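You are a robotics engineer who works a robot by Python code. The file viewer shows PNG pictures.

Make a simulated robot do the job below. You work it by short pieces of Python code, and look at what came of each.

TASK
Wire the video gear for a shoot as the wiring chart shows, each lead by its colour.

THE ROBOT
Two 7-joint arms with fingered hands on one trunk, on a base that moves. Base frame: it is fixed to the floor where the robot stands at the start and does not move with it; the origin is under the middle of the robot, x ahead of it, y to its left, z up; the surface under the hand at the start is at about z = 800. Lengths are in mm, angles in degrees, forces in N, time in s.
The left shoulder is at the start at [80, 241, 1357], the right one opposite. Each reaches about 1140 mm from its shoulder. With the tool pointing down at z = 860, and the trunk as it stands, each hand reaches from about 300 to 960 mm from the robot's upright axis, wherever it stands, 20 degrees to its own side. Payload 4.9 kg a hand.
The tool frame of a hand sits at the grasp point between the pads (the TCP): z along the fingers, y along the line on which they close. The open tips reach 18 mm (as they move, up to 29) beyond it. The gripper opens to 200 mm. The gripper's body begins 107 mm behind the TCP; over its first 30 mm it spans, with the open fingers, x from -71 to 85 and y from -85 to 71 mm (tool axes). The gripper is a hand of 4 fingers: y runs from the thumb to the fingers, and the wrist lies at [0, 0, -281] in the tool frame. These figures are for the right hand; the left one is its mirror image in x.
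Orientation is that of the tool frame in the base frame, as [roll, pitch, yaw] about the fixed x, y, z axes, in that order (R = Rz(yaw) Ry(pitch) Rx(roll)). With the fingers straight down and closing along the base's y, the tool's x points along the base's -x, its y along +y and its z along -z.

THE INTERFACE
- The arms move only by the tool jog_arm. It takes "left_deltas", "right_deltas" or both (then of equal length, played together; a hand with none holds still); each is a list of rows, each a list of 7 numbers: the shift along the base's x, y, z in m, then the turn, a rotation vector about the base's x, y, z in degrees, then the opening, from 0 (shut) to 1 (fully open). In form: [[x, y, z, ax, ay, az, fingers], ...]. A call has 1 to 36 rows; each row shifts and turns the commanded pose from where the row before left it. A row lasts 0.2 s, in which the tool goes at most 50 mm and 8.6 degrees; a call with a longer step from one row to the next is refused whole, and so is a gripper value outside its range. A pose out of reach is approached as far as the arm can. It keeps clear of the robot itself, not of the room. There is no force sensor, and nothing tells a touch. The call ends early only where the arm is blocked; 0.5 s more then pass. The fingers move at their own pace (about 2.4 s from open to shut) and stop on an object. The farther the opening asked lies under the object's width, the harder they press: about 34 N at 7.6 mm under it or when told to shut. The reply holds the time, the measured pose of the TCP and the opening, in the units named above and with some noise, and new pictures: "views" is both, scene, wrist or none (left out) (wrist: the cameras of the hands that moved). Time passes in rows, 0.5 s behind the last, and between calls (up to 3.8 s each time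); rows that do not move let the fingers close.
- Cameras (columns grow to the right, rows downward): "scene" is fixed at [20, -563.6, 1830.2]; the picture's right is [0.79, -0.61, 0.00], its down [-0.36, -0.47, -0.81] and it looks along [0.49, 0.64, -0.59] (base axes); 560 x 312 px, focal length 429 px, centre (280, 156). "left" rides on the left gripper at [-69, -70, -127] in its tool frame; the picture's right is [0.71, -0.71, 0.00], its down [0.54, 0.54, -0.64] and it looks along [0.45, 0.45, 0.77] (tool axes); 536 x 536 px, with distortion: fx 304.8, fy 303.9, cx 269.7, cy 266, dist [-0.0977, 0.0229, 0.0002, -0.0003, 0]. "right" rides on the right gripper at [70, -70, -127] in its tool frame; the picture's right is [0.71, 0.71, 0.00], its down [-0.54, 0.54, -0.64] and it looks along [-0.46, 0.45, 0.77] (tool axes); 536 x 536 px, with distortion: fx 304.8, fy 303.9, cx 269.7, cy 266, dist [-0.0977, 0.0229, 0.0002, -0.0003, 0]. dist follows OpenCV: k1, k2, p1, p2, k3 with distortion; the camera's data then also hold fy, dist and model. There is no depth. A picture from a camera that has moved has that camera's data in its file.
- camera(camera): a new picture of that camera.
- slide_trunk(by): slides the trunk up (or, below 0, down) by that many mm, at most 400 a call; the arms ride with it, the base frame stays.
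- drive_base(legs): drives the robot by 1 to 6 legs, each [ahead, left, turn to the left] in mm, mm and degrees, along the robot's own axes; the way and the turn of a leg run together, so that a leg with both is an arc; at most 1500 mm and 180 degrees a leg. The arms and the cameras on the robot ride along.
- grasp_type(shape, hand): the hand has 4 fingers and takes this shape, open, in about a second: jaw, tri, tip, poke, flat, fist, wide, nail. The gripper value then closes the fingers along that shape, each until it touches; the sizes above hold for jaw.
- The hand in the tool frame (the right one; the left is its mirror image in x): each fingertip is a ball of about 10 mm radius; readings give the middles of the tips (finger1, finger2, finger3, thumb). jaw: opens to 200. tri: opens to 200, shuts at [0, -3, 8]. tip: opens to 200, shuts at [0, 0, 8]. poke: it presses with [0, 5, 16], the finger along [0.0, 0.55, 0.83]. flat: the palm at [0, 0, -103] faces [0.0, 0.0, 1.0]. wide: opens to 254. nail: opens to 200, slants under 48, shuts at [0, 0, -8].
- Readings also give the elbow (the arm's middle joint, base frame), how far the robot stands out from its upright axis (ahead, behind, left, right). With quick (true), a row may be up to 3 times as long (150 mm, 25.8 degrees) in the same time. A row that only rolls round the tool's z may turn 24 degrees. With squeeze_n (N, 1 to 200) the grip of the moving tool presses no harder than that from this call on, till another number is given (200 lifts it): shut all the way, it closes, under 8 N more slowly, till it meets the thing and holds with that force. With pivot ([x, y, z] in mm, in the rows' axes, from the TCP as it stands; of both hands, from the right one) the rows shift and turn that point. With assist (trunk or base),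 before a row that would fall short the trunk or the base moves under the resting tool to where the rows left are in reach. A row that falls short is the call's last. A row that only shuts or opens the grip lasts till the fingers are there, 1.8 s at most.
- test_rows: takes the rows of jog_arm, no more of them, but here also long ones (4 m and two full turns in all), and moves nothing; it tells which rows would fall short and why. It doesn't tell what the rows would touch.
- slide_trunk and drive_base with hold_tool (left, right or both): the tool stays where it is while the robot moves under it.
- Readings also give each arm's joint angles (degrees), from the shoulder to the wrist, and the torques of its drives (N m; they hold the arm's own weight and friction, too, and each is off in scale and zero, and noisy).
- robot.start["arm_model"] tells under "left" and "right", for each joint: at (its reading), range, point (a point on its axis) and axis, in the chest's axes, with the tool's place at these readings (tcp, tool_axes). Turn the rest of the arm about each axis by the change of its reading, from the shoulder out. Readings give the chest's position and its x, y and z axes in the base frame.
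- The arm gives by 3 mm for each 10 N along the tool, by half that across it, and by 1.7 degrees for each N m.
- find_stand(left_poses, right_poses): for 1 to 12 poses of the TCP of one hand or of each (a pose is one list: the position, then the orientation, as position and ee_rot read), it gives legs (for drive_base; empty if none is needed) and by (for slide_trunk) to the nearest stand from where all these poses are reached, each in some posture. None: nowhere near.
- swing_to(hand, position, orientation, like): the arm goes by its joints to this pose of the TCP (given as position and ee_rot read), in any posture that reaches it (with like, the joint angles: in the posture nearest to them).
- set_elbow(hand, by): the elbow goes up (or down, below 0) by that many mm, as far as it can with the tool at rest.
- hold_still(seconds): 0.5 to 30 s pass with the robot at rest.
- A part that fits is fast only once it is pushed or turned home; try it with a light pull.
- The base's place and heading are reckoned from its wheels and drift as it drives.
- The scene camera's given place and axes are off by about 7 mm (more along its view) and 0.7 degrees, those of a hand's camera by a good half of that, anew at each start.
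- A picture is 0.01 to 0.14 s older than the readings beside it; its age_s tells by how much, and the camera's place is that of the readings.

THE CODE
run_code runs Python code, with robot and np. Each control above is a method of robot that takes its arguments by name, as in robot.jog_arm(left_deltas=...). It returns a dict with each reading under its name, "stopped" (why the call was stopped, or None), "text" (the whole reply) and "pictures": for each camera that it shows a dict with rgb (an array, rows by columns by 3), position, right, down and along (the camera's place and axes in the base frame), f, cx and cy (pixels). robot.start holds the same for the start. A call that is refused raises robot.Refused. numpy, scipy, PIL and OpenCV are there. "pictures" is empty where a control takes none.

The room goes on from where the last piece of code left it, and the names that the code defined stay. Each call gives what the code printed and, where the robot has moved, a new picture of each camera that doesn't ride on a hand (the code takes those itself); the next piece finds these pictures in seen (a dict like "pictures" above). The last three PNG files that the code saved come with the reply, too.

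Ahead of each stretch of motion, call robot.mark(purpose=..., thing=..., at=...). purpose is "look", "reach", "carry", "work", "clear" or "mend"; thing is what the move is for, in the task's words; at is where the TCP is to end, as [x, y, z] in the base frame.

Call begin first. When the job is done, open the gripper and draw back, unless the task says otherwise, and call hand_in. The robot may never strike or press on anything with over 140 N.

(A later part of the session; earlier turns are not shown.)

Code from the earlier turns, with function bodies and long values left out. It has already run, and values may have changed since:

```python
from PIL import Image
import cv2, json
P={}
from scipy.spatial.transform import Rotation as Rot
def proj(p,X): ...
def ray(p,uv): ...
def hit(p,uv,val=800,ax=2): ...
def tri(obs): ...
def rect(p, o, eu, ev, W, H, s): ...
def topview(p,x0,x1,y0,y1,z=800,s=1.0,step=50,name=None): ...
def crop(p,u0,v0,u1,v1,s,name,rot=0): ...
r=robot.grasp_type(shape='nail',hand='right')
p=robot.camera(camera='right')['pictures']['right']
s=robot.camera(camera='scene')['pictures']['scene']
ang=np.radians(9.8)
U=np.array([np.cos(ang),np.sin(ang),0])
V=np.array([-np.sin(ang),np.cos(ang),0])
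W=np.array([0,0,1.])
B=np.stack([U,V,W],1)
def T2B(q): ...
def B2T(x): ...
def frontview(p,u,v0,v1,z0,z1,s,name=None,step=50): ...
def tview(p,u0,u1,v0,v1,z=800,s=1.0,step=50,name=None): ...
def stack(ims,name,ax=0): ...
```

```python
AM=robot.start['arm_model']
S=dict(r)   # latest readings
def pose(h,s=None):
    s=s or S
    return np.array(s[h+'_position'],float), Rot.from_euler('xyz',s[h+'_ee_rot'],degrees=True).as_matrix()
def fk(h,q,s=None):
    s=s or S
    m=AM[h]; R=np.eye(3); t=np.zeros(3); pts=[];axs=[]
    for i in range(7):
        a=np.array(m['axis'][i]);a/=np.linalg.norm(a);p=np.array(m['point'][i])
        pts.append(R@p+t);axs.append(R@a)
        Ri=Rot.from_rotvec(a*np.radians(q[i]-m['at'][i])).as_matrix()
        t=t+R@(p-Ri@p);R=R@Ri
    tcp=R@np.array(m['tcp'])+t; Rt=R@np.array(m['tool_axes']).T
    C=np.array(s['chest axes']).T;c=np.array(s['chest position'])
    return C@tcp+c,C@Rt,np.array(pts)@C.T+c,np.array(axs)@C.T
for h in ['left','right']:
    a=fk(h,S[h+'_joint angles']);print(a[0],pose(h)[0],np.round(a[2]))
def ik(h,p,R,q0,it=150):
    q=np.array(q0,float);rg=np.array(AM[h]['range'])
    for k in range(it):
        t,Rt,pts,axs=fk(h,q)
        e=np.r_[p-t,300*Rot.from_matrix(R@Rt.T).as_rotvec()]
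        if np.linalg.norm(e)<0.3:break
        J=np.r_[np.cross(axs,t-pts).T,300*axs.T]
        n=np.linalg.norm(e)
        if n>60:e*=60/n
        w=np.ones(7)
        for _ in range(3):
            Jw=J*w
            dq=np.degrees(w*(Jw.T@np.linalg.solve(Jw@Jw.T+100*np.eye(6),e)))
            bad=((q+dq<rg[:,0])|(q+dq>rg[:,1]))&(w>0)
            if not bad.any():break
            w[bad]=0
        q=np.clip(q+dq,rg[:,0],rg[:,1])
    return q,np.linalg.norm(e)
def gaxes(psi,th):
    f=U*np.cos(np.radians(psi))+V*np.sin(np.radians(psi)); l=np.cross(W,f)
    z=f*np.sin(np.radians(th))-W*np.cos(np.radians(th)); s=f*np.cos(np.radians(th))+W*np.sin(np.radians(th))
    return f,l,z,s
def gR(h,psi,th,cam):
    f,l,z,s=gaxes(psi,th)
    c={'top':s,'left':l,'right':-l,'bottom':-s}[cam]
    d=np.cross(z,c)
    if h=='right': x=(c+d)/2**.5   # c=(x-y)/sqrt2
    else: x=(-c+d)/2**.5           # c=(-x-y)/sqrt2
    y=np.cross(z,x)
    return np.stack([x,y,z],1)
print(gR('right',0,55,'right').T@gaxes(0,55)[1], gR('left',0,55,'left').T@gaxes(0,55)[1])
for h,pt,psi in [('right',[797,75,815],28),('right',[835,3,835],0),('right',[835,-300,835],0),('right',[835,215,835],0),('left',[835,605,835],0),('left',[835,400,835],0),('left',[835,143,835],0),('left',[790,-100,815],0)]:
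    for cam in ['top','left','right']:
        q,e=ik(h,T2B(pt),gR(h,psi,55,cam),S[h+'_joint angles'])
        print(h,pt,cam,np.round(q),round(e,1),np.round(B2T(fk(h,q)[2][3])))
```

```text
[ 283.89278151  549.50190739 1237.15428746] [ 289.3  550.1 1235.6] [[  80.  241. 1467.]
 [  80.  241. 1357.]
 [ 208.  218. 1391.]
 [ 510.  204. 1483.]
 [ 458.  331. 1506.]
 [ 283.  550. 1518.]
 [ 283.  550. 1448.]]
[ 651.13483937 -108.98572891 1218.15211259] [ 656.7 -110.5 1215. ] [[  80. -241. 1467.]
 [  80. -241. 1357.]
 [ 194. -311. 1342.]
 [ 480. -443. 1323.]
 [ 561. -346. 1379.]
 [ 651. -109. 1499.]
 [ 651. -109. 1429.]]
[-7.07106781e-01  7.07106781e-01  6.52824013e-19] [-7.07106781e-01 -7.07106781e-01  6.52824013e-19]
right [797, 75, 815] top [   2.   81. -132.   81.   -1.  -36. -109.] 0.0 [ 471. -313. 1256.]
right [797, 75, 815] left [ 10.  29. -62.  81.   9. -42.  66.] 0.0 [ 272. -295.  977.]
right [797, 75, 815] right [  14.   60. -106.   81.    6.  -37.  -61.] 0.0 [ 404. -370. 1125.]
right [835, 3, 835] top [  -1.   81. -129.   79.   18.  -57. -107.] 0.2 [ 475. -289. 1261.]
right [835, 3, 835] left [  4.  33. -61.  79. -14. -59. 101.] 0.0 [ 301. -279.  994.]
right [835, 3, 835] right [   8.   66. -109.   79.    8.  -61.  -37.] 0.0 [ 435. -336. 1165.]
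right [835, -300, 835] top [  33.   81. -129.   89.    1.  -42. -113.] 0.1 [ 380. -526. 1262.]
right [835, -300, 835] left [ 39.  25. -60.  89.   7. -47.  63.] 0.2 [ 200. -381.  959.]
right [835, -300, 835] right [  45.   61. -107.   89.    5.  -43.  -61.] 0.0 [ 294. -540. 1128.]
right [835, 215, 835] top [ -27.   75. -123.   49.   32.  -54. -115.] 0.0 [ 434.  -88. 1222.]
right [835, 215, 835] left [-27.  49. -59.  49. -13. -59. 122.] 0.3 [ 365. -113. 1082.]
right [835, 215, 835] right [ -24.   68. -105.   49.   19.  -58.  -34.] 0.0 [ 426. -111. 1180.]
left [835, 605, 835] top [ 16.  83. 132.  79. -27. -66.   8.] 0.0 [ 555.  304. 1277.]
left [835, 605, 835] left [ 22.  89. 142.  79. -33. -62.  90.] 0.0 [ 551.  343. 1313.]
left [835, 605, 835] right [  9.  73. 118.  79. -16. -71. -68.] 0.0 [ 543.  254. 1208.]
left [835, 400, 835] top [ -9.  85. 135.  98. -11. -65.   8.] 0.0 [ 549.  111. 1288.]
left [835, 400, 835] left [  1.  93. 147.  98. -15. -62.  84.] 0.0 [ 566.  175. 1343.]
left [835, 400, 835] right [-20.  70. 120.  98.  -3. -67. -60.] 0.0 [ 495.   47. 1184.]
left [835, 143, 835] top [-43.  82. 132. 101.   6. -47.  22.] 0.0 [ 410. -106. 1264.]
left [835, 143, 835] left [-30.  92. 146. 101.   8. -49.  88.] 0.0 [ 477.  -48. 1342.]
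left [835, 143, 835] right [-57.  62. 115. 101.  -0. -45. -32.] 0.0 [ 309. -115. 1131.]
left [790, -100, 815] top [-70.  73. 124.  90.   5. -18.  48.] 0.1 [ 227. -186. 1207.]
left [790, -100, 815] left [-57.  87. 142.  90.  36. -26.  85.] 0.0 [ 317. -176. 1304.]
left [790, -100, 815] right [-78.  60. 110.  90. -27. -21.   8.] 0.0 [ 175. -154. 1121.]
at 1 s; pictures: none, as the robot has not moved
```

```python
from scipy.spatial.transform import Slerp
CMD={h:[*pose(h),1.0] for h in ['left','right']}
for h in CMD: CMD[h][1]=Rot.from_euler('xyz',[180,0,180],degrees=True).as_matrix()
PICS=[]
def upd(r):
    global S
    S={**S,**{k:v for k,v in r.items() if k!='pictures'}}
def show(h):
    p,R=pose(h); c=CMD[h]
    print(h,'T',np.round(B2T(p),1),'err',np.round(B2T(p-c[0]),1),'rerr',np.round(B2T(np.degrees(Rot.from_matrix(R@c[1].T).as_rotvec())),2),'gap',S[h+'_finger_gap'],'q',S[h+'_joint angles'],'elbowT',np.round(B2T(S[h+'_elbow'])),'t',S['time_s'],'stop',S['stopped'])
def plan(h,wps,vmax=42,wmax=7.8,start=None,nmin=1,rad=25):
    # wps: list of (pos base, R or None, opening or None); rounded polyline, eased
    p0,R0,g0=start or CMD[h]
    ps=[np.array(p0,float)];Rs=[R0];gs=[g0]
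    for p,R,g in wps:
        ps.append(ps[-1] if p is None else np.array(p,float));Rs.append(Rs[-1] if R is None else R);gs.append(gs[-1] if g is None else g)
    d=[max(np.linalg.norm(ps[i+1]-ps[i])/vmax,np.degrees(Rot.from_matrix(Rs[i+1]@Rs[i].T).magnitude())/wmax,1e-3) for i in range(len(ps)-1)]
    t=np.r_[0,np.cumsum(d)];Tt=t[-1]
    n=max(int(np.ceil(Tt+ (1.0 if Tt>1.5 else 0))),nmin)
    w=np.ones(n)
    if n>=3: w[0]=w[-1]=0.5
    ts=np.cumsum(w)/w.sum()*Tt; ts[-1]=Tt; ts=np.minimum(ts,Tt)
    sl=Slerp(t,Rot.from_matrix(np.array(Rs)))
    pp=np.stack([np.interp(ts,t,np.array(ps)[:,k]) for k in range(3)],1)
    return [(pp[i],sl(ts[i]).as_matrix(),float(np.interp(ts[i],t,gs))) for i in range(n)]
def torows(h,seq,start=None):
    p,R,g=start or CMD[h];rows=[]
    for p1,R1,g1 in seq:
        rows.append([*((p1-p)/1000),*np.degrees(Rot.from_matrix(R1@R.T).as_rotvec()),float(np.clip(g1,0,1))]);p,R=p1,R1
    return [[float(x) for x in r] for r in rows]
def play(seqs,**kw):
    n=max(len(s) for s in seqs.values())
    seqs={h:list(s)+[s[-1]]*(n-len(s)) for h,s in seqs.items()}
    for i in range(0,n,36):
        a={h+'_deltas':torows(h,s[i:i+36]) for h,s in seqs.items()}
        r=robot.jog_arm(**a,**kw); upd(r)
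        for h,s in seqs.items(): CMD[h]=list(s[i:i+36][-1])
        if r['stopped']:
            print('STOPPED',r['stopped']); print(r['text']); break
    for h in seqs: show(h)
    return r
def go(h,wps,kw=None,**k): return play({h:plan(h,wps,**k)},**(kw or {}))
def test(h,wps,**k):
    seq=plan(h,wps,**k); r=robot.test_rows(**{h+'_deltas':torows(h,seq)[:36]}); print(len(seq),r['text'][:900]); return r
def snap(c,name=None,s=2):
    r=robot.camera(camera=c); p=dict(r['pictures'][c]); p['cam']=c; p['id']=len(PICS)
    if c!='scene':
        if c+'_position' in r: upd(r)
        p['tcp'],p['R']=pose(c); p['tips']=np.array(S[c+'_fingertips'])
    PICS.append(p)
    if name: crop(p,0,0,p['rgb'].shape[1],p['rgb'].shape[0],s,name)
    return p
r=robot.camera(camera='right'); print([k for k in r])
p0=snap('right'); l0=snap('left')
R1=gR('right',0,50,'top')
test('right',[(T2B([640,-40,1010]),R1,1.0)])
test('right',[(T2B([640,-40,1010]),R1,1.0),(T2B([740,45,880]),gR('right',28,55,'top'),0.3)]);
```

```text
['stopped', 'text', 'taken', 'pictures']
20 every row is in reach
right fingertips at the last pose, as now bent (base frame): [[710.0, -20.0, 1096.0], [607.0, -13.0, 947.0], [546.0, 158.0, 940.0], [679.0, 157.0, 1065.0]]
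25 every row is in reach
right fingertips at the last pose, as now bent (base frame): [[821.0, 120.0, 971.0], [738.0, 86.0, 814.0], [604.0, 209.0, 804.0], [713.0, 263.0, 941.0]]
at 1 s; pictures: scene
```

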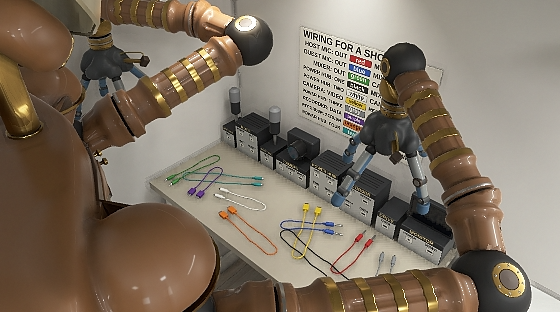

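```python
robot.mark(purpose="reach", thing="yellow lead's plug", at=[float(x) for x in T2B([790,72,815])])
upd(robot.grasp_type(shape='jaw',hand='right'))
go('right',[(T2B([660,-60,1020]),R1,1.0)])
p1=snap('right','a.png')
s1=snap('scene')
frontview(s1,1000,-220,380,960,1360,2,'b.png');
```

```text
right T [ 660.3  -60.7 1020.5] err [ 0.3 -0.7  0.5] rerr [-0.06  0.28 -0.01] gap 199.2 q [14.1, 104.1, -122.9, 125.1, 31.2, -74.7, -102.2] elbowT [ 453. -397. 1443.] t 6.9 stop None
at 7 s; pictures: scene, a.png, b.png
```

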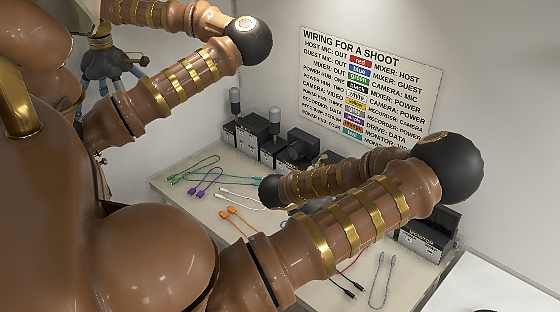

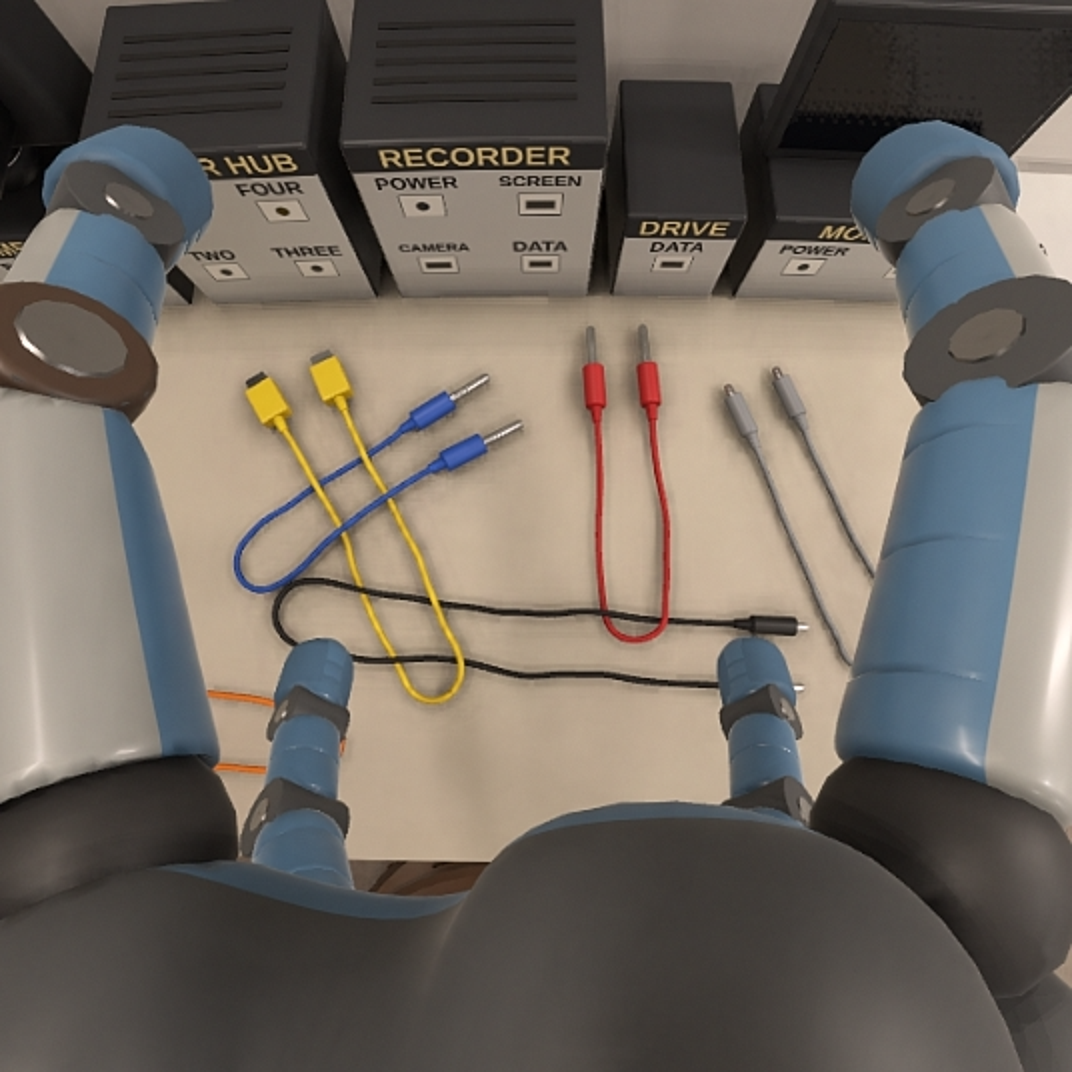

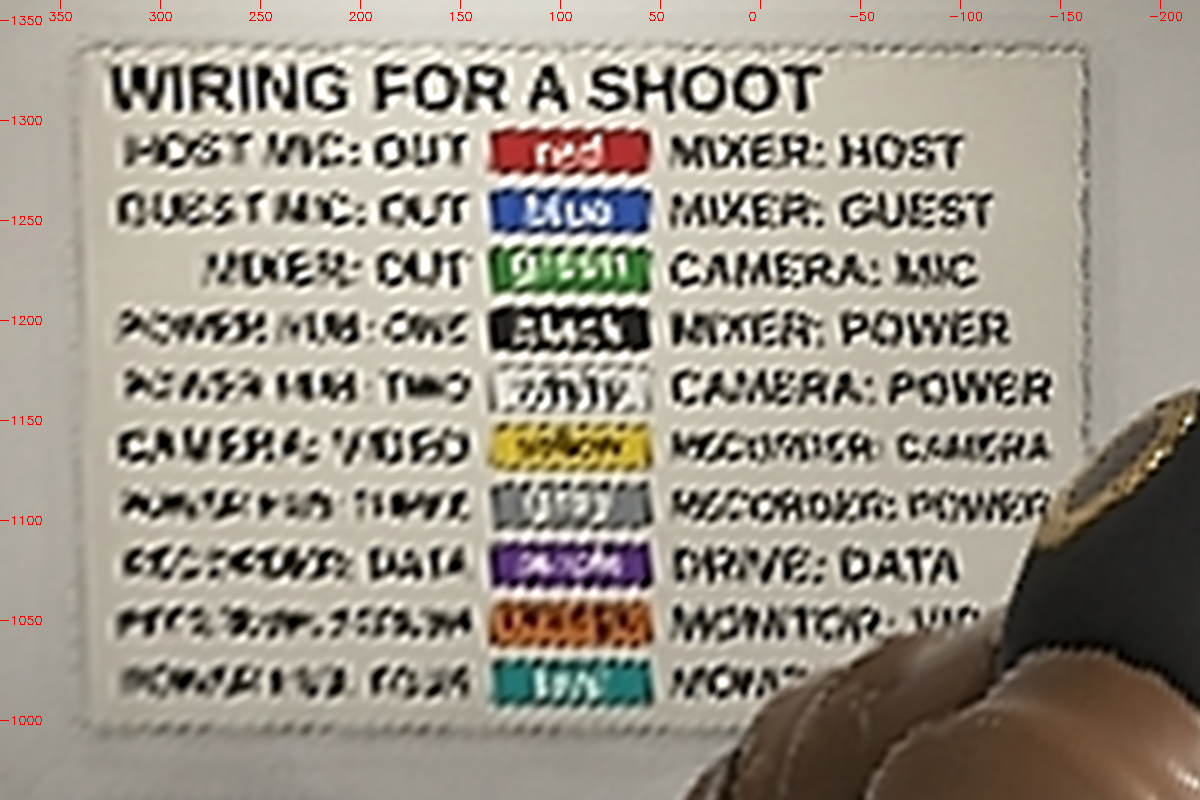

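```python
stack([frontview(p1,860,-260,170,790,950,3.5),frontview(p0,860,-260,170,790,950,3.5)],'a.png')
crop(p1,110,150,420,250,5,'b.png')
```

```text
at 7 s; pictures: a.png, b.png
```

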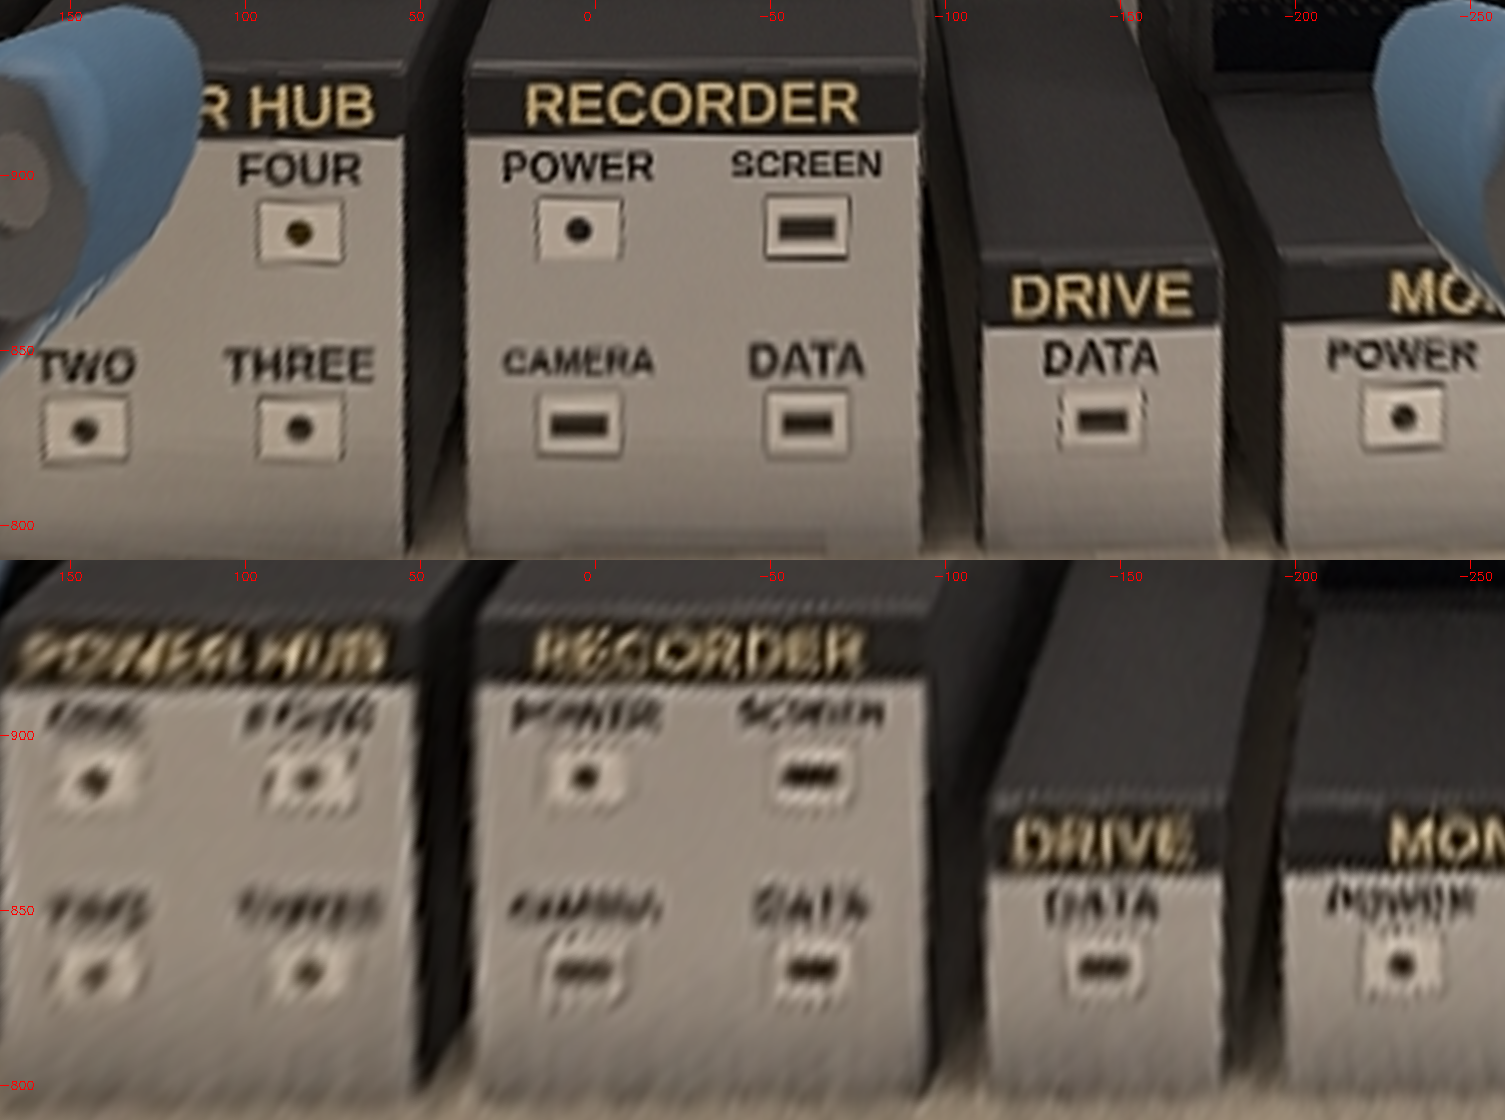

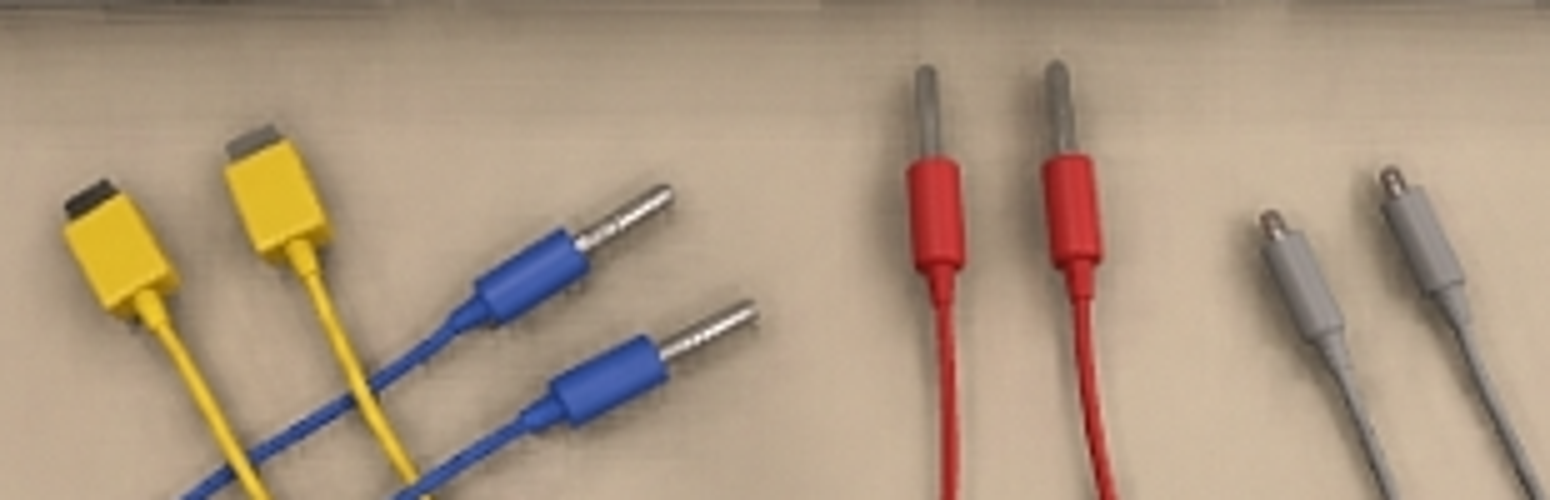

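```python
wr=[(T2B([700,-250,960]),gR('right',60,25,'bottom') if False else Rot.from_matrix(np.array([CMD['right'][1],gR('right',85,20,'bottom')])).mean().as_matrix(),1.0),(T2B([735,-345,870]),gR('right',85,20,'bottom'),1.0)]
wl=[(T2B([660,440,1020]),gR('left',0,50,'top'),1.0)]
test('right',wr);test('left',wl)
robot.mark(purpose="reach", thing="red lead's plug", at=[float(x) for x in T2B([780,-134,815])])
play({'right':plan('right',wr),'left':plan('left',wl)})
l1=snap('left','a.png'); p2=snap('right','b.png')
frontview(l1,860,200,660,790,950,3.4,'c.png');
```

```text
16 every row is in reach
right fingertips at the last pose, as now bent (base frame): [[711.0, -291.0, 836.0], [699.0, -146.0, 889.0], [854.0, -133.0, 890.0], [866.0, -278.0, 836.0]]
11 every row is in reach
left fingertips at the last pose, as now bent (base frame): [[616.0, 632.0, 1074.0], [518.0, 615.0, 955.0], [544.0, 461.0, 955.0], [643.0, 478.0, 1074.0]]
right T [ 735.3 -344.9  870.4] err [0.3 0.1 0.4] rerr [ 0.03 -0.24 -0.05] gap 199.2 q [40.6, 80.6, -106.7, 72.8, 104.9, -62.1, -113.2] elbowT [ 346. -566. 1276.] t 11.1 stop None
left T [ 657.4  440.4 1017.9] err [-2.6  0.4 -2.1] rerr [0.03 0.4  0.06] gap 199.9 q [-8.9, 102.2, 123.3, 133.6, -31.4, -86.3, 4.8] elbowT [ 553.  115. 1430.] t 11.1 stop None
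at 11 s; pictures: scene, a.png, b.png, c.png
```

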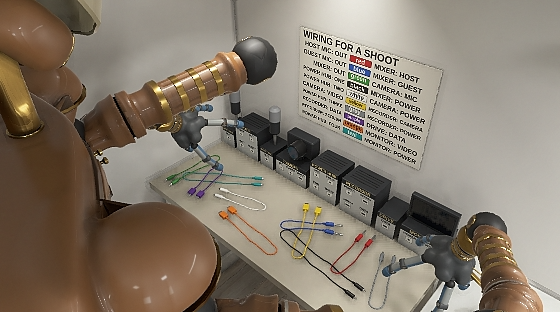

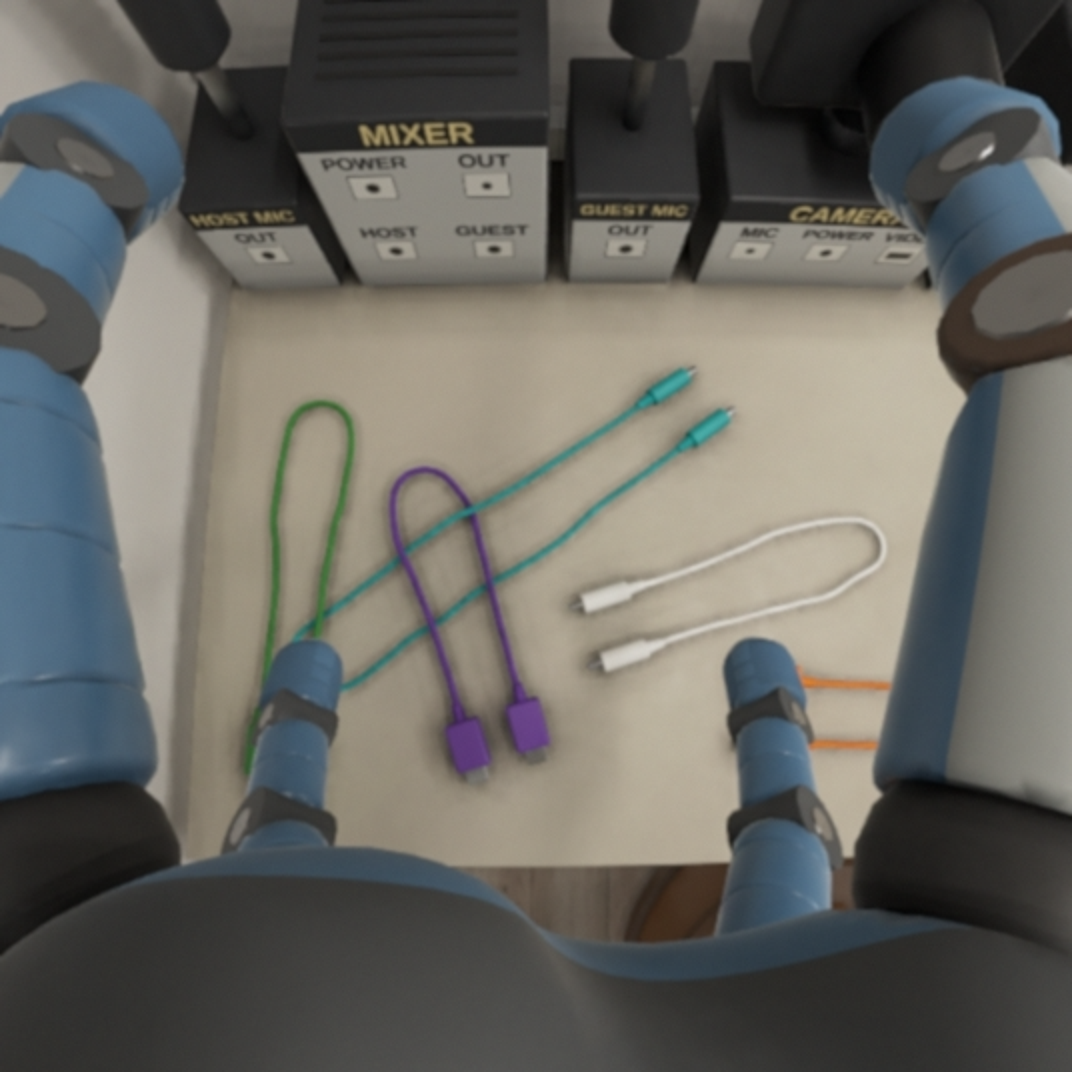

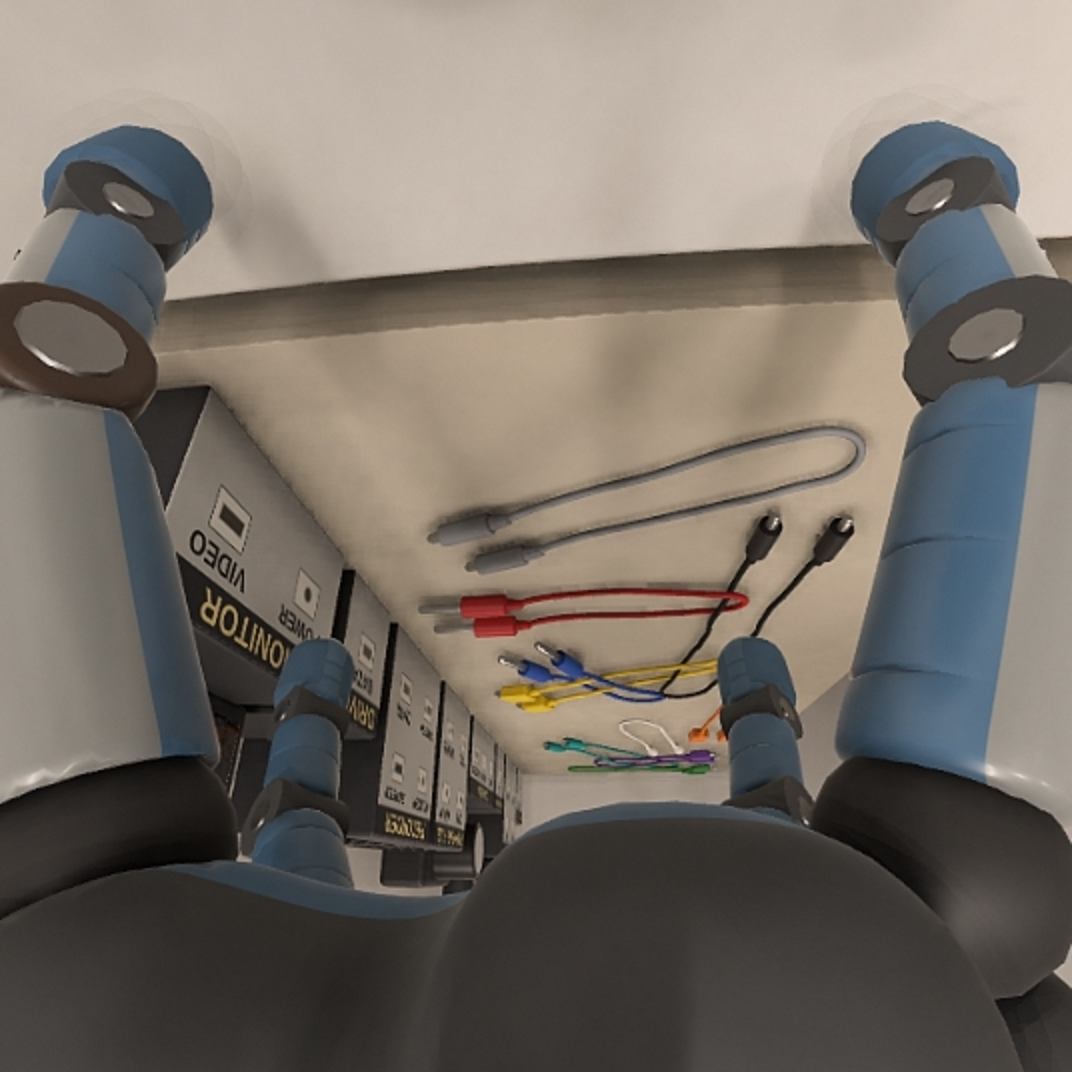

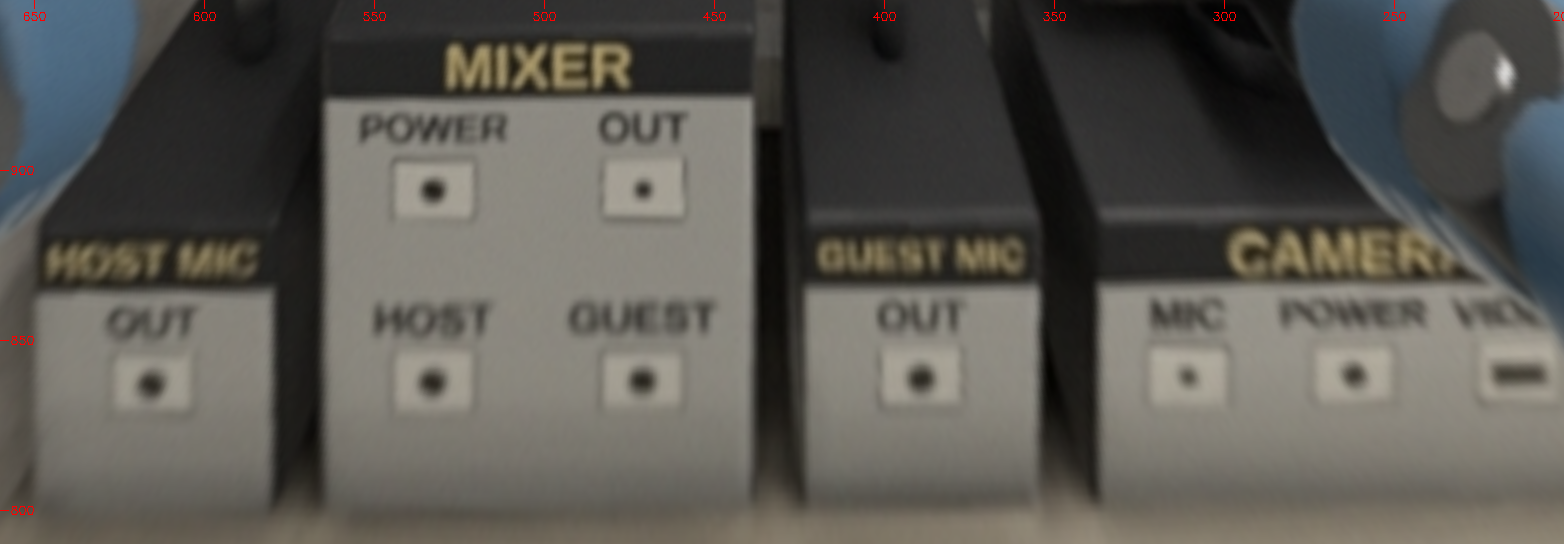

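```python
go('left',[(T2B([690,190,990]),gR('left',0,52,'top'),1.0)])
l2=snap('left','a.png')
go('left',[(T2B([715,-110,935]),gR('left',1,55,'top'),0.8)])
l3=snap('left','b.png'); p3=snap('right','c.png')
print(S['left_fingertips'])
```

```text
left T [687.9 188.4 990.9] err [-2.1 -1.6  0.9] rerr [0.06 0.4  0.17] gap 199.9 q [-45.8, 101.8, 131.8, 136.6, -5.4, -64.7, 17.2] elbowT [ 396. -125. 1426.] t 13.2 stop None
left T [ 713.4 -108.3  936.3] err [-1.6  1.7  1.3] rerr [ 0.08 -0.06 -0.37] gap 159.5 q [-74.5, 96.1, 132.7, 111.3, 19.7, -23.1, 18.8] elbowT [ 197. -222. 1380.] t 16.0 stop None
[[-89.5, 0.1, 7.2], [-0.4, 89.5, 8.4], [90.4, -0.9, 7.8], [0.1, -90.5, 8.1]]
at 16 s; pictures: scene, a.png, b.png, c.png
```

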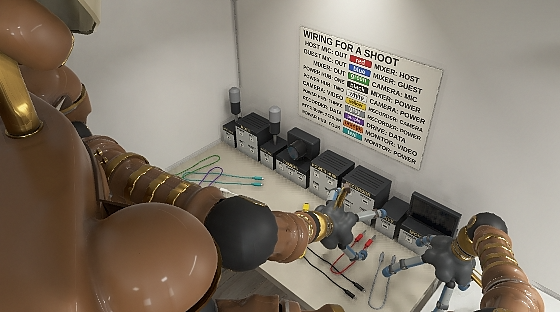

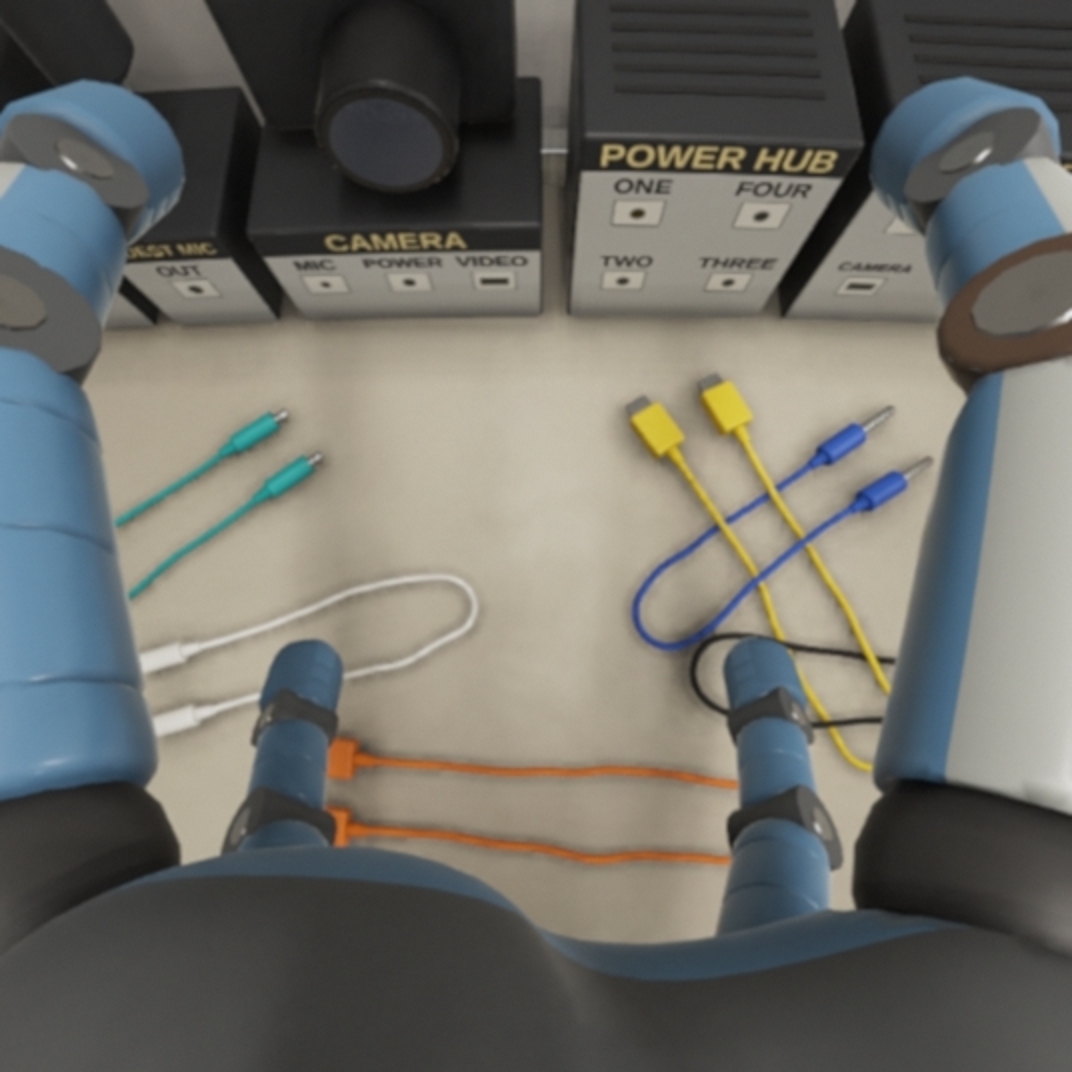

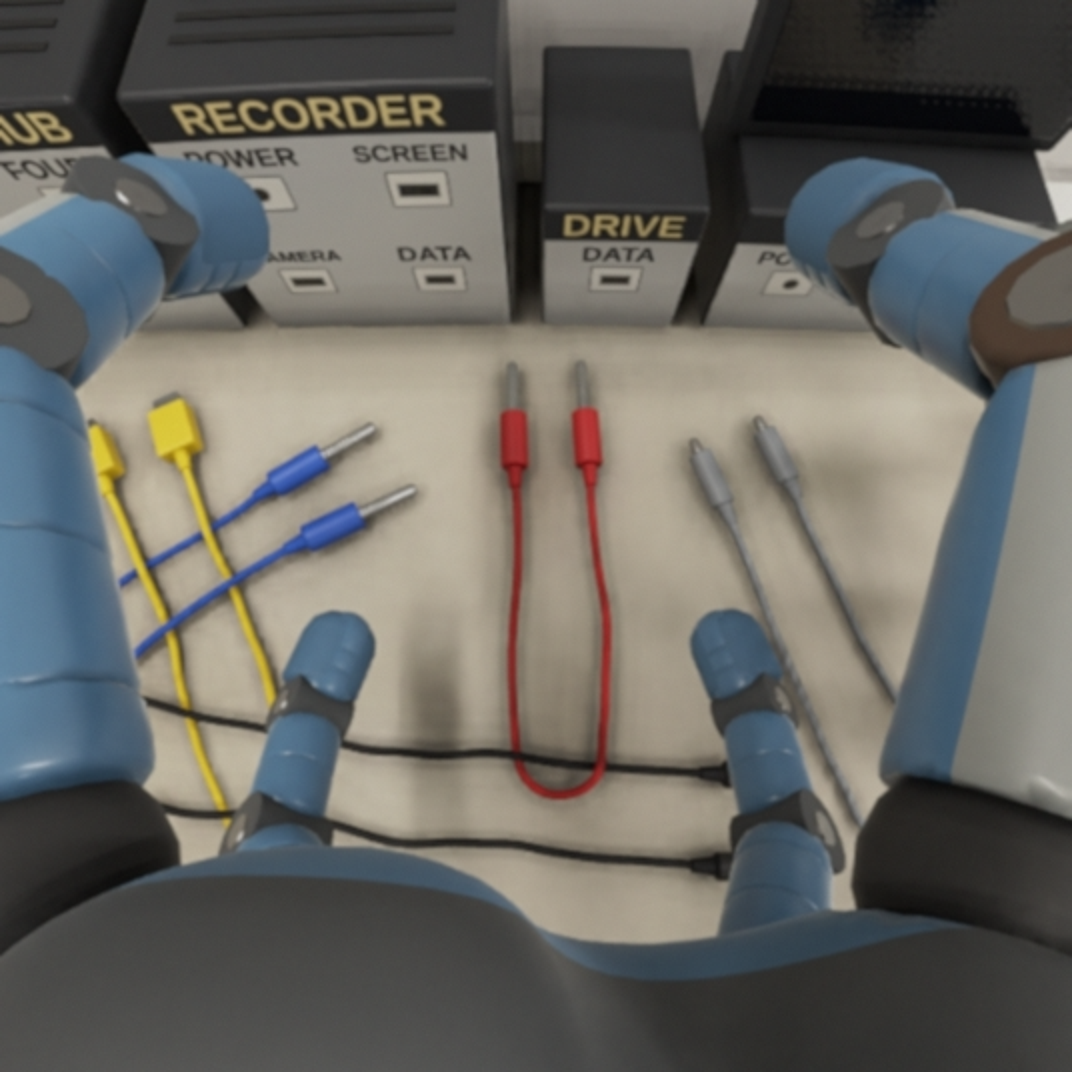

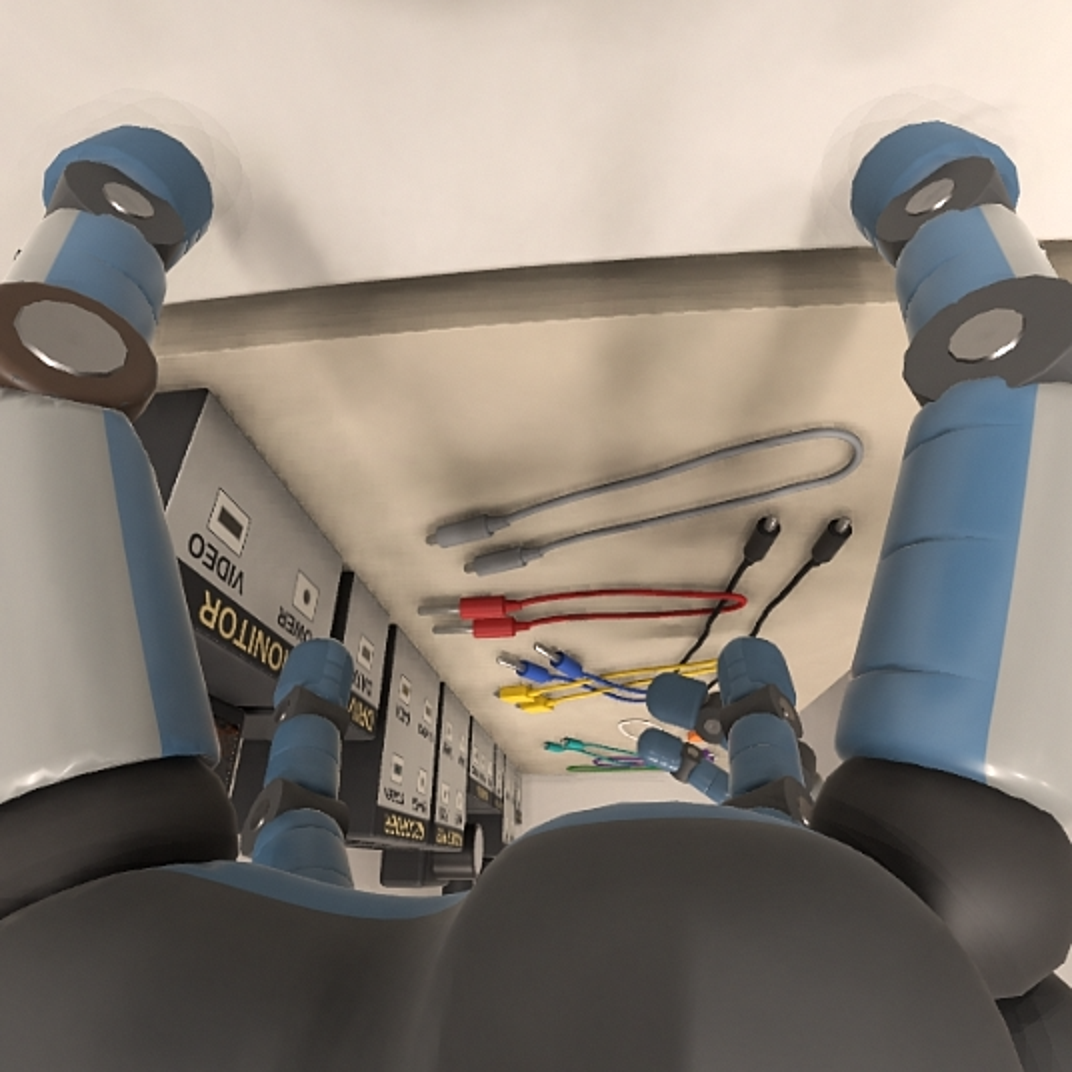

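```python
for c,old in [('left',l3),('right',p3)]:
    ps=[snap(c) for i in range(5)]
    print(c,B2T(old['position']).round(2),old['along'])
    for p in ps: print(B2T(p['position']).round(2),p['along'],p['age_s'])
    print('imgdiff',[float(np.abs(p['rgb'].astype(float)-old['rgb']).mean().round(2)) for p in ps], cv2.phaseCorrelate(old['rgb'][150:400,150:400,1].astype(float),ps[0]['rgb'][150:400,150:400,1].astype(float)))
    if c=='left': l4=ps
    else: p4=ps
print(B2T(p2['position']),p2['along'])
r=robot.camera(camera='left');print(r['text'],r['taken'])
```

```text
left [ 665.92 -109.85 1089.8 ] [ 0.2548  0.0515 -0.9656]
[ 665.92 -109.85 1089.8 ] [ 0.2548  0.0515 -0.9656] 0.038
[ 665.92 -109.85 1089.8 ] [ 0.2548  0.0515 -0.9656] 0.038
[ 665.92 -109.85 1089.8 ] [ 0.2548  0.0515 -0.9656] 0.038
[ 665.92 -109.85 1089.8 ] [ 0.2548  0.0515 -0.9656] 0.038
[ 665.92 -109.85 1089.8 ] [ 0.2548  0.0515 -0.9656] 0.038
imgdiff [4.46, 5.33, 6.09, 10.06, 9.65] ((0.012177903032736026, -0.006972107557245977), 0.9781912940620491)
right [ 721.19 -481.99  954.  ] [-0.0702  0.8641 -0.4985]
[ 721.19 -481.99  954.  ] [-0.0702  0.8641 -0.4985] 0.041
[ 721.19 -481.99  954.  ] [-0.0702  0.8641 -0.4985] 0.041
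[ 721.19 -481.99  954.  ] [-0.0702  0.8641 -0.4985] 0.041
[ 721.19 -481.99  954.  ] [-0.0702  0.8641 -0.4985] 0.041
[ 721.19 -481.99  954.  ] [-0.0702  0.8641 -0.4985] 0.041
imgdiff [2.69, 14.14, 9.32, 11.75, 9.82] ((3.7707390276864317e-06, 0.004525910068892358), 0.9980178536379409)
[ 723.6252881 -480.7835401  954.1      ] [-0.0684  0.864  -0.4987]
taken
at 16 s; pictures: none, as the robot has not moved
```

```python
print({k:S[k] for k in ['robot x, y, heading','chest position','chest axes']}); show('left');show('right')
SOCK={'host':(615,0),'mx_power':(533,1),'mx_out':(471,1),'mx_host':(533,0),'mx_guest':(471,0),'guest':(389,0),'c_mic':(311,0),'c_power':(262,0),'c_video':(214,0),
'one':(145,1),'four':(84,1),'two':(145,0),'three':(84,0),'r_power':(4,1),'r_screen':(-61,1),'r_camera':(4,0),'r_data':(-61,0),'drive':(-145,0),'m_power':(-231,0),'m_video':(-302,0)}
SX={k:np.array([860.,v,834+55*r]) for k,(v,r) in SOCK.items()}
RECT={'c_video','r_screen','r_camera','r_data','drive','m_video'}
CAL={'left':np.zeros(6),'right':np.zeros(6)}
def cal(p,x=None,d=None):
    x=CAL[p['cam']] if x is None else x
    q=dict(p); M=np.stack([p['right'],p['down'],p['along']],1)
    uu,_,vt=np.linalg.svd(M); M=uu@vt
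    pos=p['position']+M@x[:3]; M=M@Rot.from_rotvec(np.radians(x[3:])).as_matrix()
    if d is not None: pos=pos+d[:3]; M=Rot.from_rotvec(np.radians(d[3:])).as_matrix()@M
    q['position']=pos;q['right'],q['down'],q['along']=M.T
    return q
def findsock(p,k,search=9,q=None):
    q=q or cal(p); s=5; c=SX[k].copy()
    uv=proj(q,T2B(c))
    if not(8<uv[0]<528 and 8<uv[1]<528): return None
    Hh=24
    im=rect(q,T2B(c+[0,Hh,Hh]),-V,-W,2*Hh,2*Hh,s).astype(float).mean(2)
    yy,xx=np.mgrid[-8*s:8*s+1,-11*s:11*s+1]/s
    hole=((abs(xx)<7.5)&(abs(yy)<3)) if k in RECT else (xx**2+yy**2<(2.4 if k in('mx_out','c_mic') else 3.3)**2)
    t=cv2.GaussianBlur((~hole).astype(np.float32),(0,0),4)
    m=cv2.matchTemplate(im.astype(np.float32),t,cv2.TM_CCOEFF_NORMED)
    cy,cx=Hh*s-8*s,Hh*s-11*s; r=int(search*s)
    sub=m[cy-r:cy+r+1,cx-r:cx+r+1]; j,i=np.unravel_index(sub.argmax(),sub.shape); sc=sub.max()
    j+=cy-r;i+=cx-r
    di=0.5*(m[j,i-1]-m[j,i+1])/(m[j,i-1]-2*m[j,i]+m[j,i+1]);dj=0.5*(m[j-1,i]-m[j+1,i])/(m[j-1,i]-2*m[j,i]+m[j+1,i])
    X=c+np.array([0,-(i+di-cx)/s,-(j+dj-cy)/s])
    return proj(q,T2B(X)),sc,X
OBS=[]
def addobs(p,search=9,thr=0.75,skip=(),only=None):
    out={}
    for k in (only or SX):
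        if k in skip: continue
        f=findsock(p,k,search)
        if f is None: continue
        d=T2B(SX[k])-p['position']; dist=np.linalg.norm(d)
        if f[1]>thr and (d@U)/dist>0.28: OBS.append((p['id'],k,f[0])); out[k]=(np.round(f[2][1:],1).tolist(),round(float(f[1]),2))
    print(p['id'],p['cam'],out)
for p in [p0,p1,p2,p3,l1,l2,l3]: addobs(p)
```

```text
{'robot x, y, heading': [0.7, 1.0, -0.0], 'chest position': [6.1, -3.4, 1361.1], 'chest axes': [[1.0, 0.0, -0.0046], [0.0001, 1.0, 0.0026], [0.0046, -0.0026, 1.0]]}
left T [ 713.4 -108.3  936.3] err [-1.6  1.7  1.3] rerr [ 0.08 -0.06 -0.37] gap 159.5 q [-74.5, 96.1, 132.7, 111.3, 19.7, -23.1, 18.8] elbowT [ 197. -222. 1380.] t 16.0 stop None
right T [ 735.2 -345.3  869.7] err [ 0.2 -0.3 -0.3] rerr [ 0.04 -0.1  -0.03] gap 199.2 q [40.2, 80.9, -107.6, 72.5, 105.8, -61.6, -113.5] elbowT [ 352. -562. 1280.] t 16.0 stop None
0 right {'guest': ([392.3, 829.3], 0.82), 'c_video': ([215.8, 830.8], 0.9), 'one': ([142.9, 886.7], 0.91), 'four': ([81.7, 887.6], 0.85), 'two': ([142.7, 831.3], 0.82), 'three': ([81.8, 832.0], 0.88), 'r_power': ([2.8, 887.9], 0.94), 'r_screen': ([-61.6, 888.5], 0.96), 'r_camera': ([3.5, 832.4], 0.93), 'r_data': ([-61.9, 833.1], 0.94), 'drive': ([-145.4, 833.6], 0.93), 'm_power': ([-230.4, 834.4], 0.92), 'm_video': ([-300.4, 835.0], 0.96)}
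2 right {'four': ([84.5, 883.6], 0.96), 'two': ([145.8, 827.2], 0.95), 'three': ([84.4, 827.6], 0.96), 'r_power': ([4.7, 884.4], 0.98), 'r_screen': ([-60.5, 885.2], 0.94), 'r_camera': ([4.6, 828.6], 0.95), 'r_data': ([-60.6, 829.2], 0.97), 'drive': ([-144.8, 829.9], 0.96), 'm_power': ([-230.9, 831.0], 0.93)}
5 right {'r_screen': ([-53.4, 890.5], 0.95), 'r_data': ([-53.7, 835.0], 0.92), 'drive': ([-139.0, 835.4], 0.92), 'm_power': ([-225.2, 836.0], 0.94), 'm_video': ([-295.9, 836.5], 0.95)}
8 right {'drive': ([-133.3, 834.0], 0.83), 'm_power': ([-221.7, 834.5], 0.93), 'm_video': ([-293.5, 834.9], 0.96)}
4 left {'host': ([615.6, 837.0], 0.92), 'mx_power': ([532.6, 894.0], 0.97), 'mx_out': ([470.9, 894.6], 0.94), 'mx_host': ([532.9, 837.6], 0.95), 'mx_guest': ([471.2, 838.0], 0.94), 'guest': ([389.2, 838.8], 0.93), 'c_mic': ([310.7, 839.3], 0.89), 'c_power': ([261.9, 839.8], 0.93), 'c_video': ([213.3, 840.0], 0.96)}
6 left {'guest': ([394.3, 837.0], 0.93), 'c_mic': ([314.7, 837.9], 0.88), 'c_power': ([265.3, 838.4], 0.96), 'c_video': ([216.1, 838.7], 0.97), 'one': ([142.4, 895.6], 0.97), 'four': ([81.2, 895.9], 0.98), 'two': ([142.5, 839.6], 0.94), 'three': ([81.4, 840.2], 0.93), 'r_camera': ([2.2, 840.7], 0.97)}
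7 left {'r_screen': ([-57.9, 897.6], 0.99), 'r_camera': ([7.8, 841.3], 0.97), 'r_data': ([-57.8, 841.6], 0.97), 'drive': ([-142.5, 842.1], 0.96), 'm_power': ([-228.7, 842.3], 0.85)}
at 16 s; pictures: none, as the robot has not moved
```

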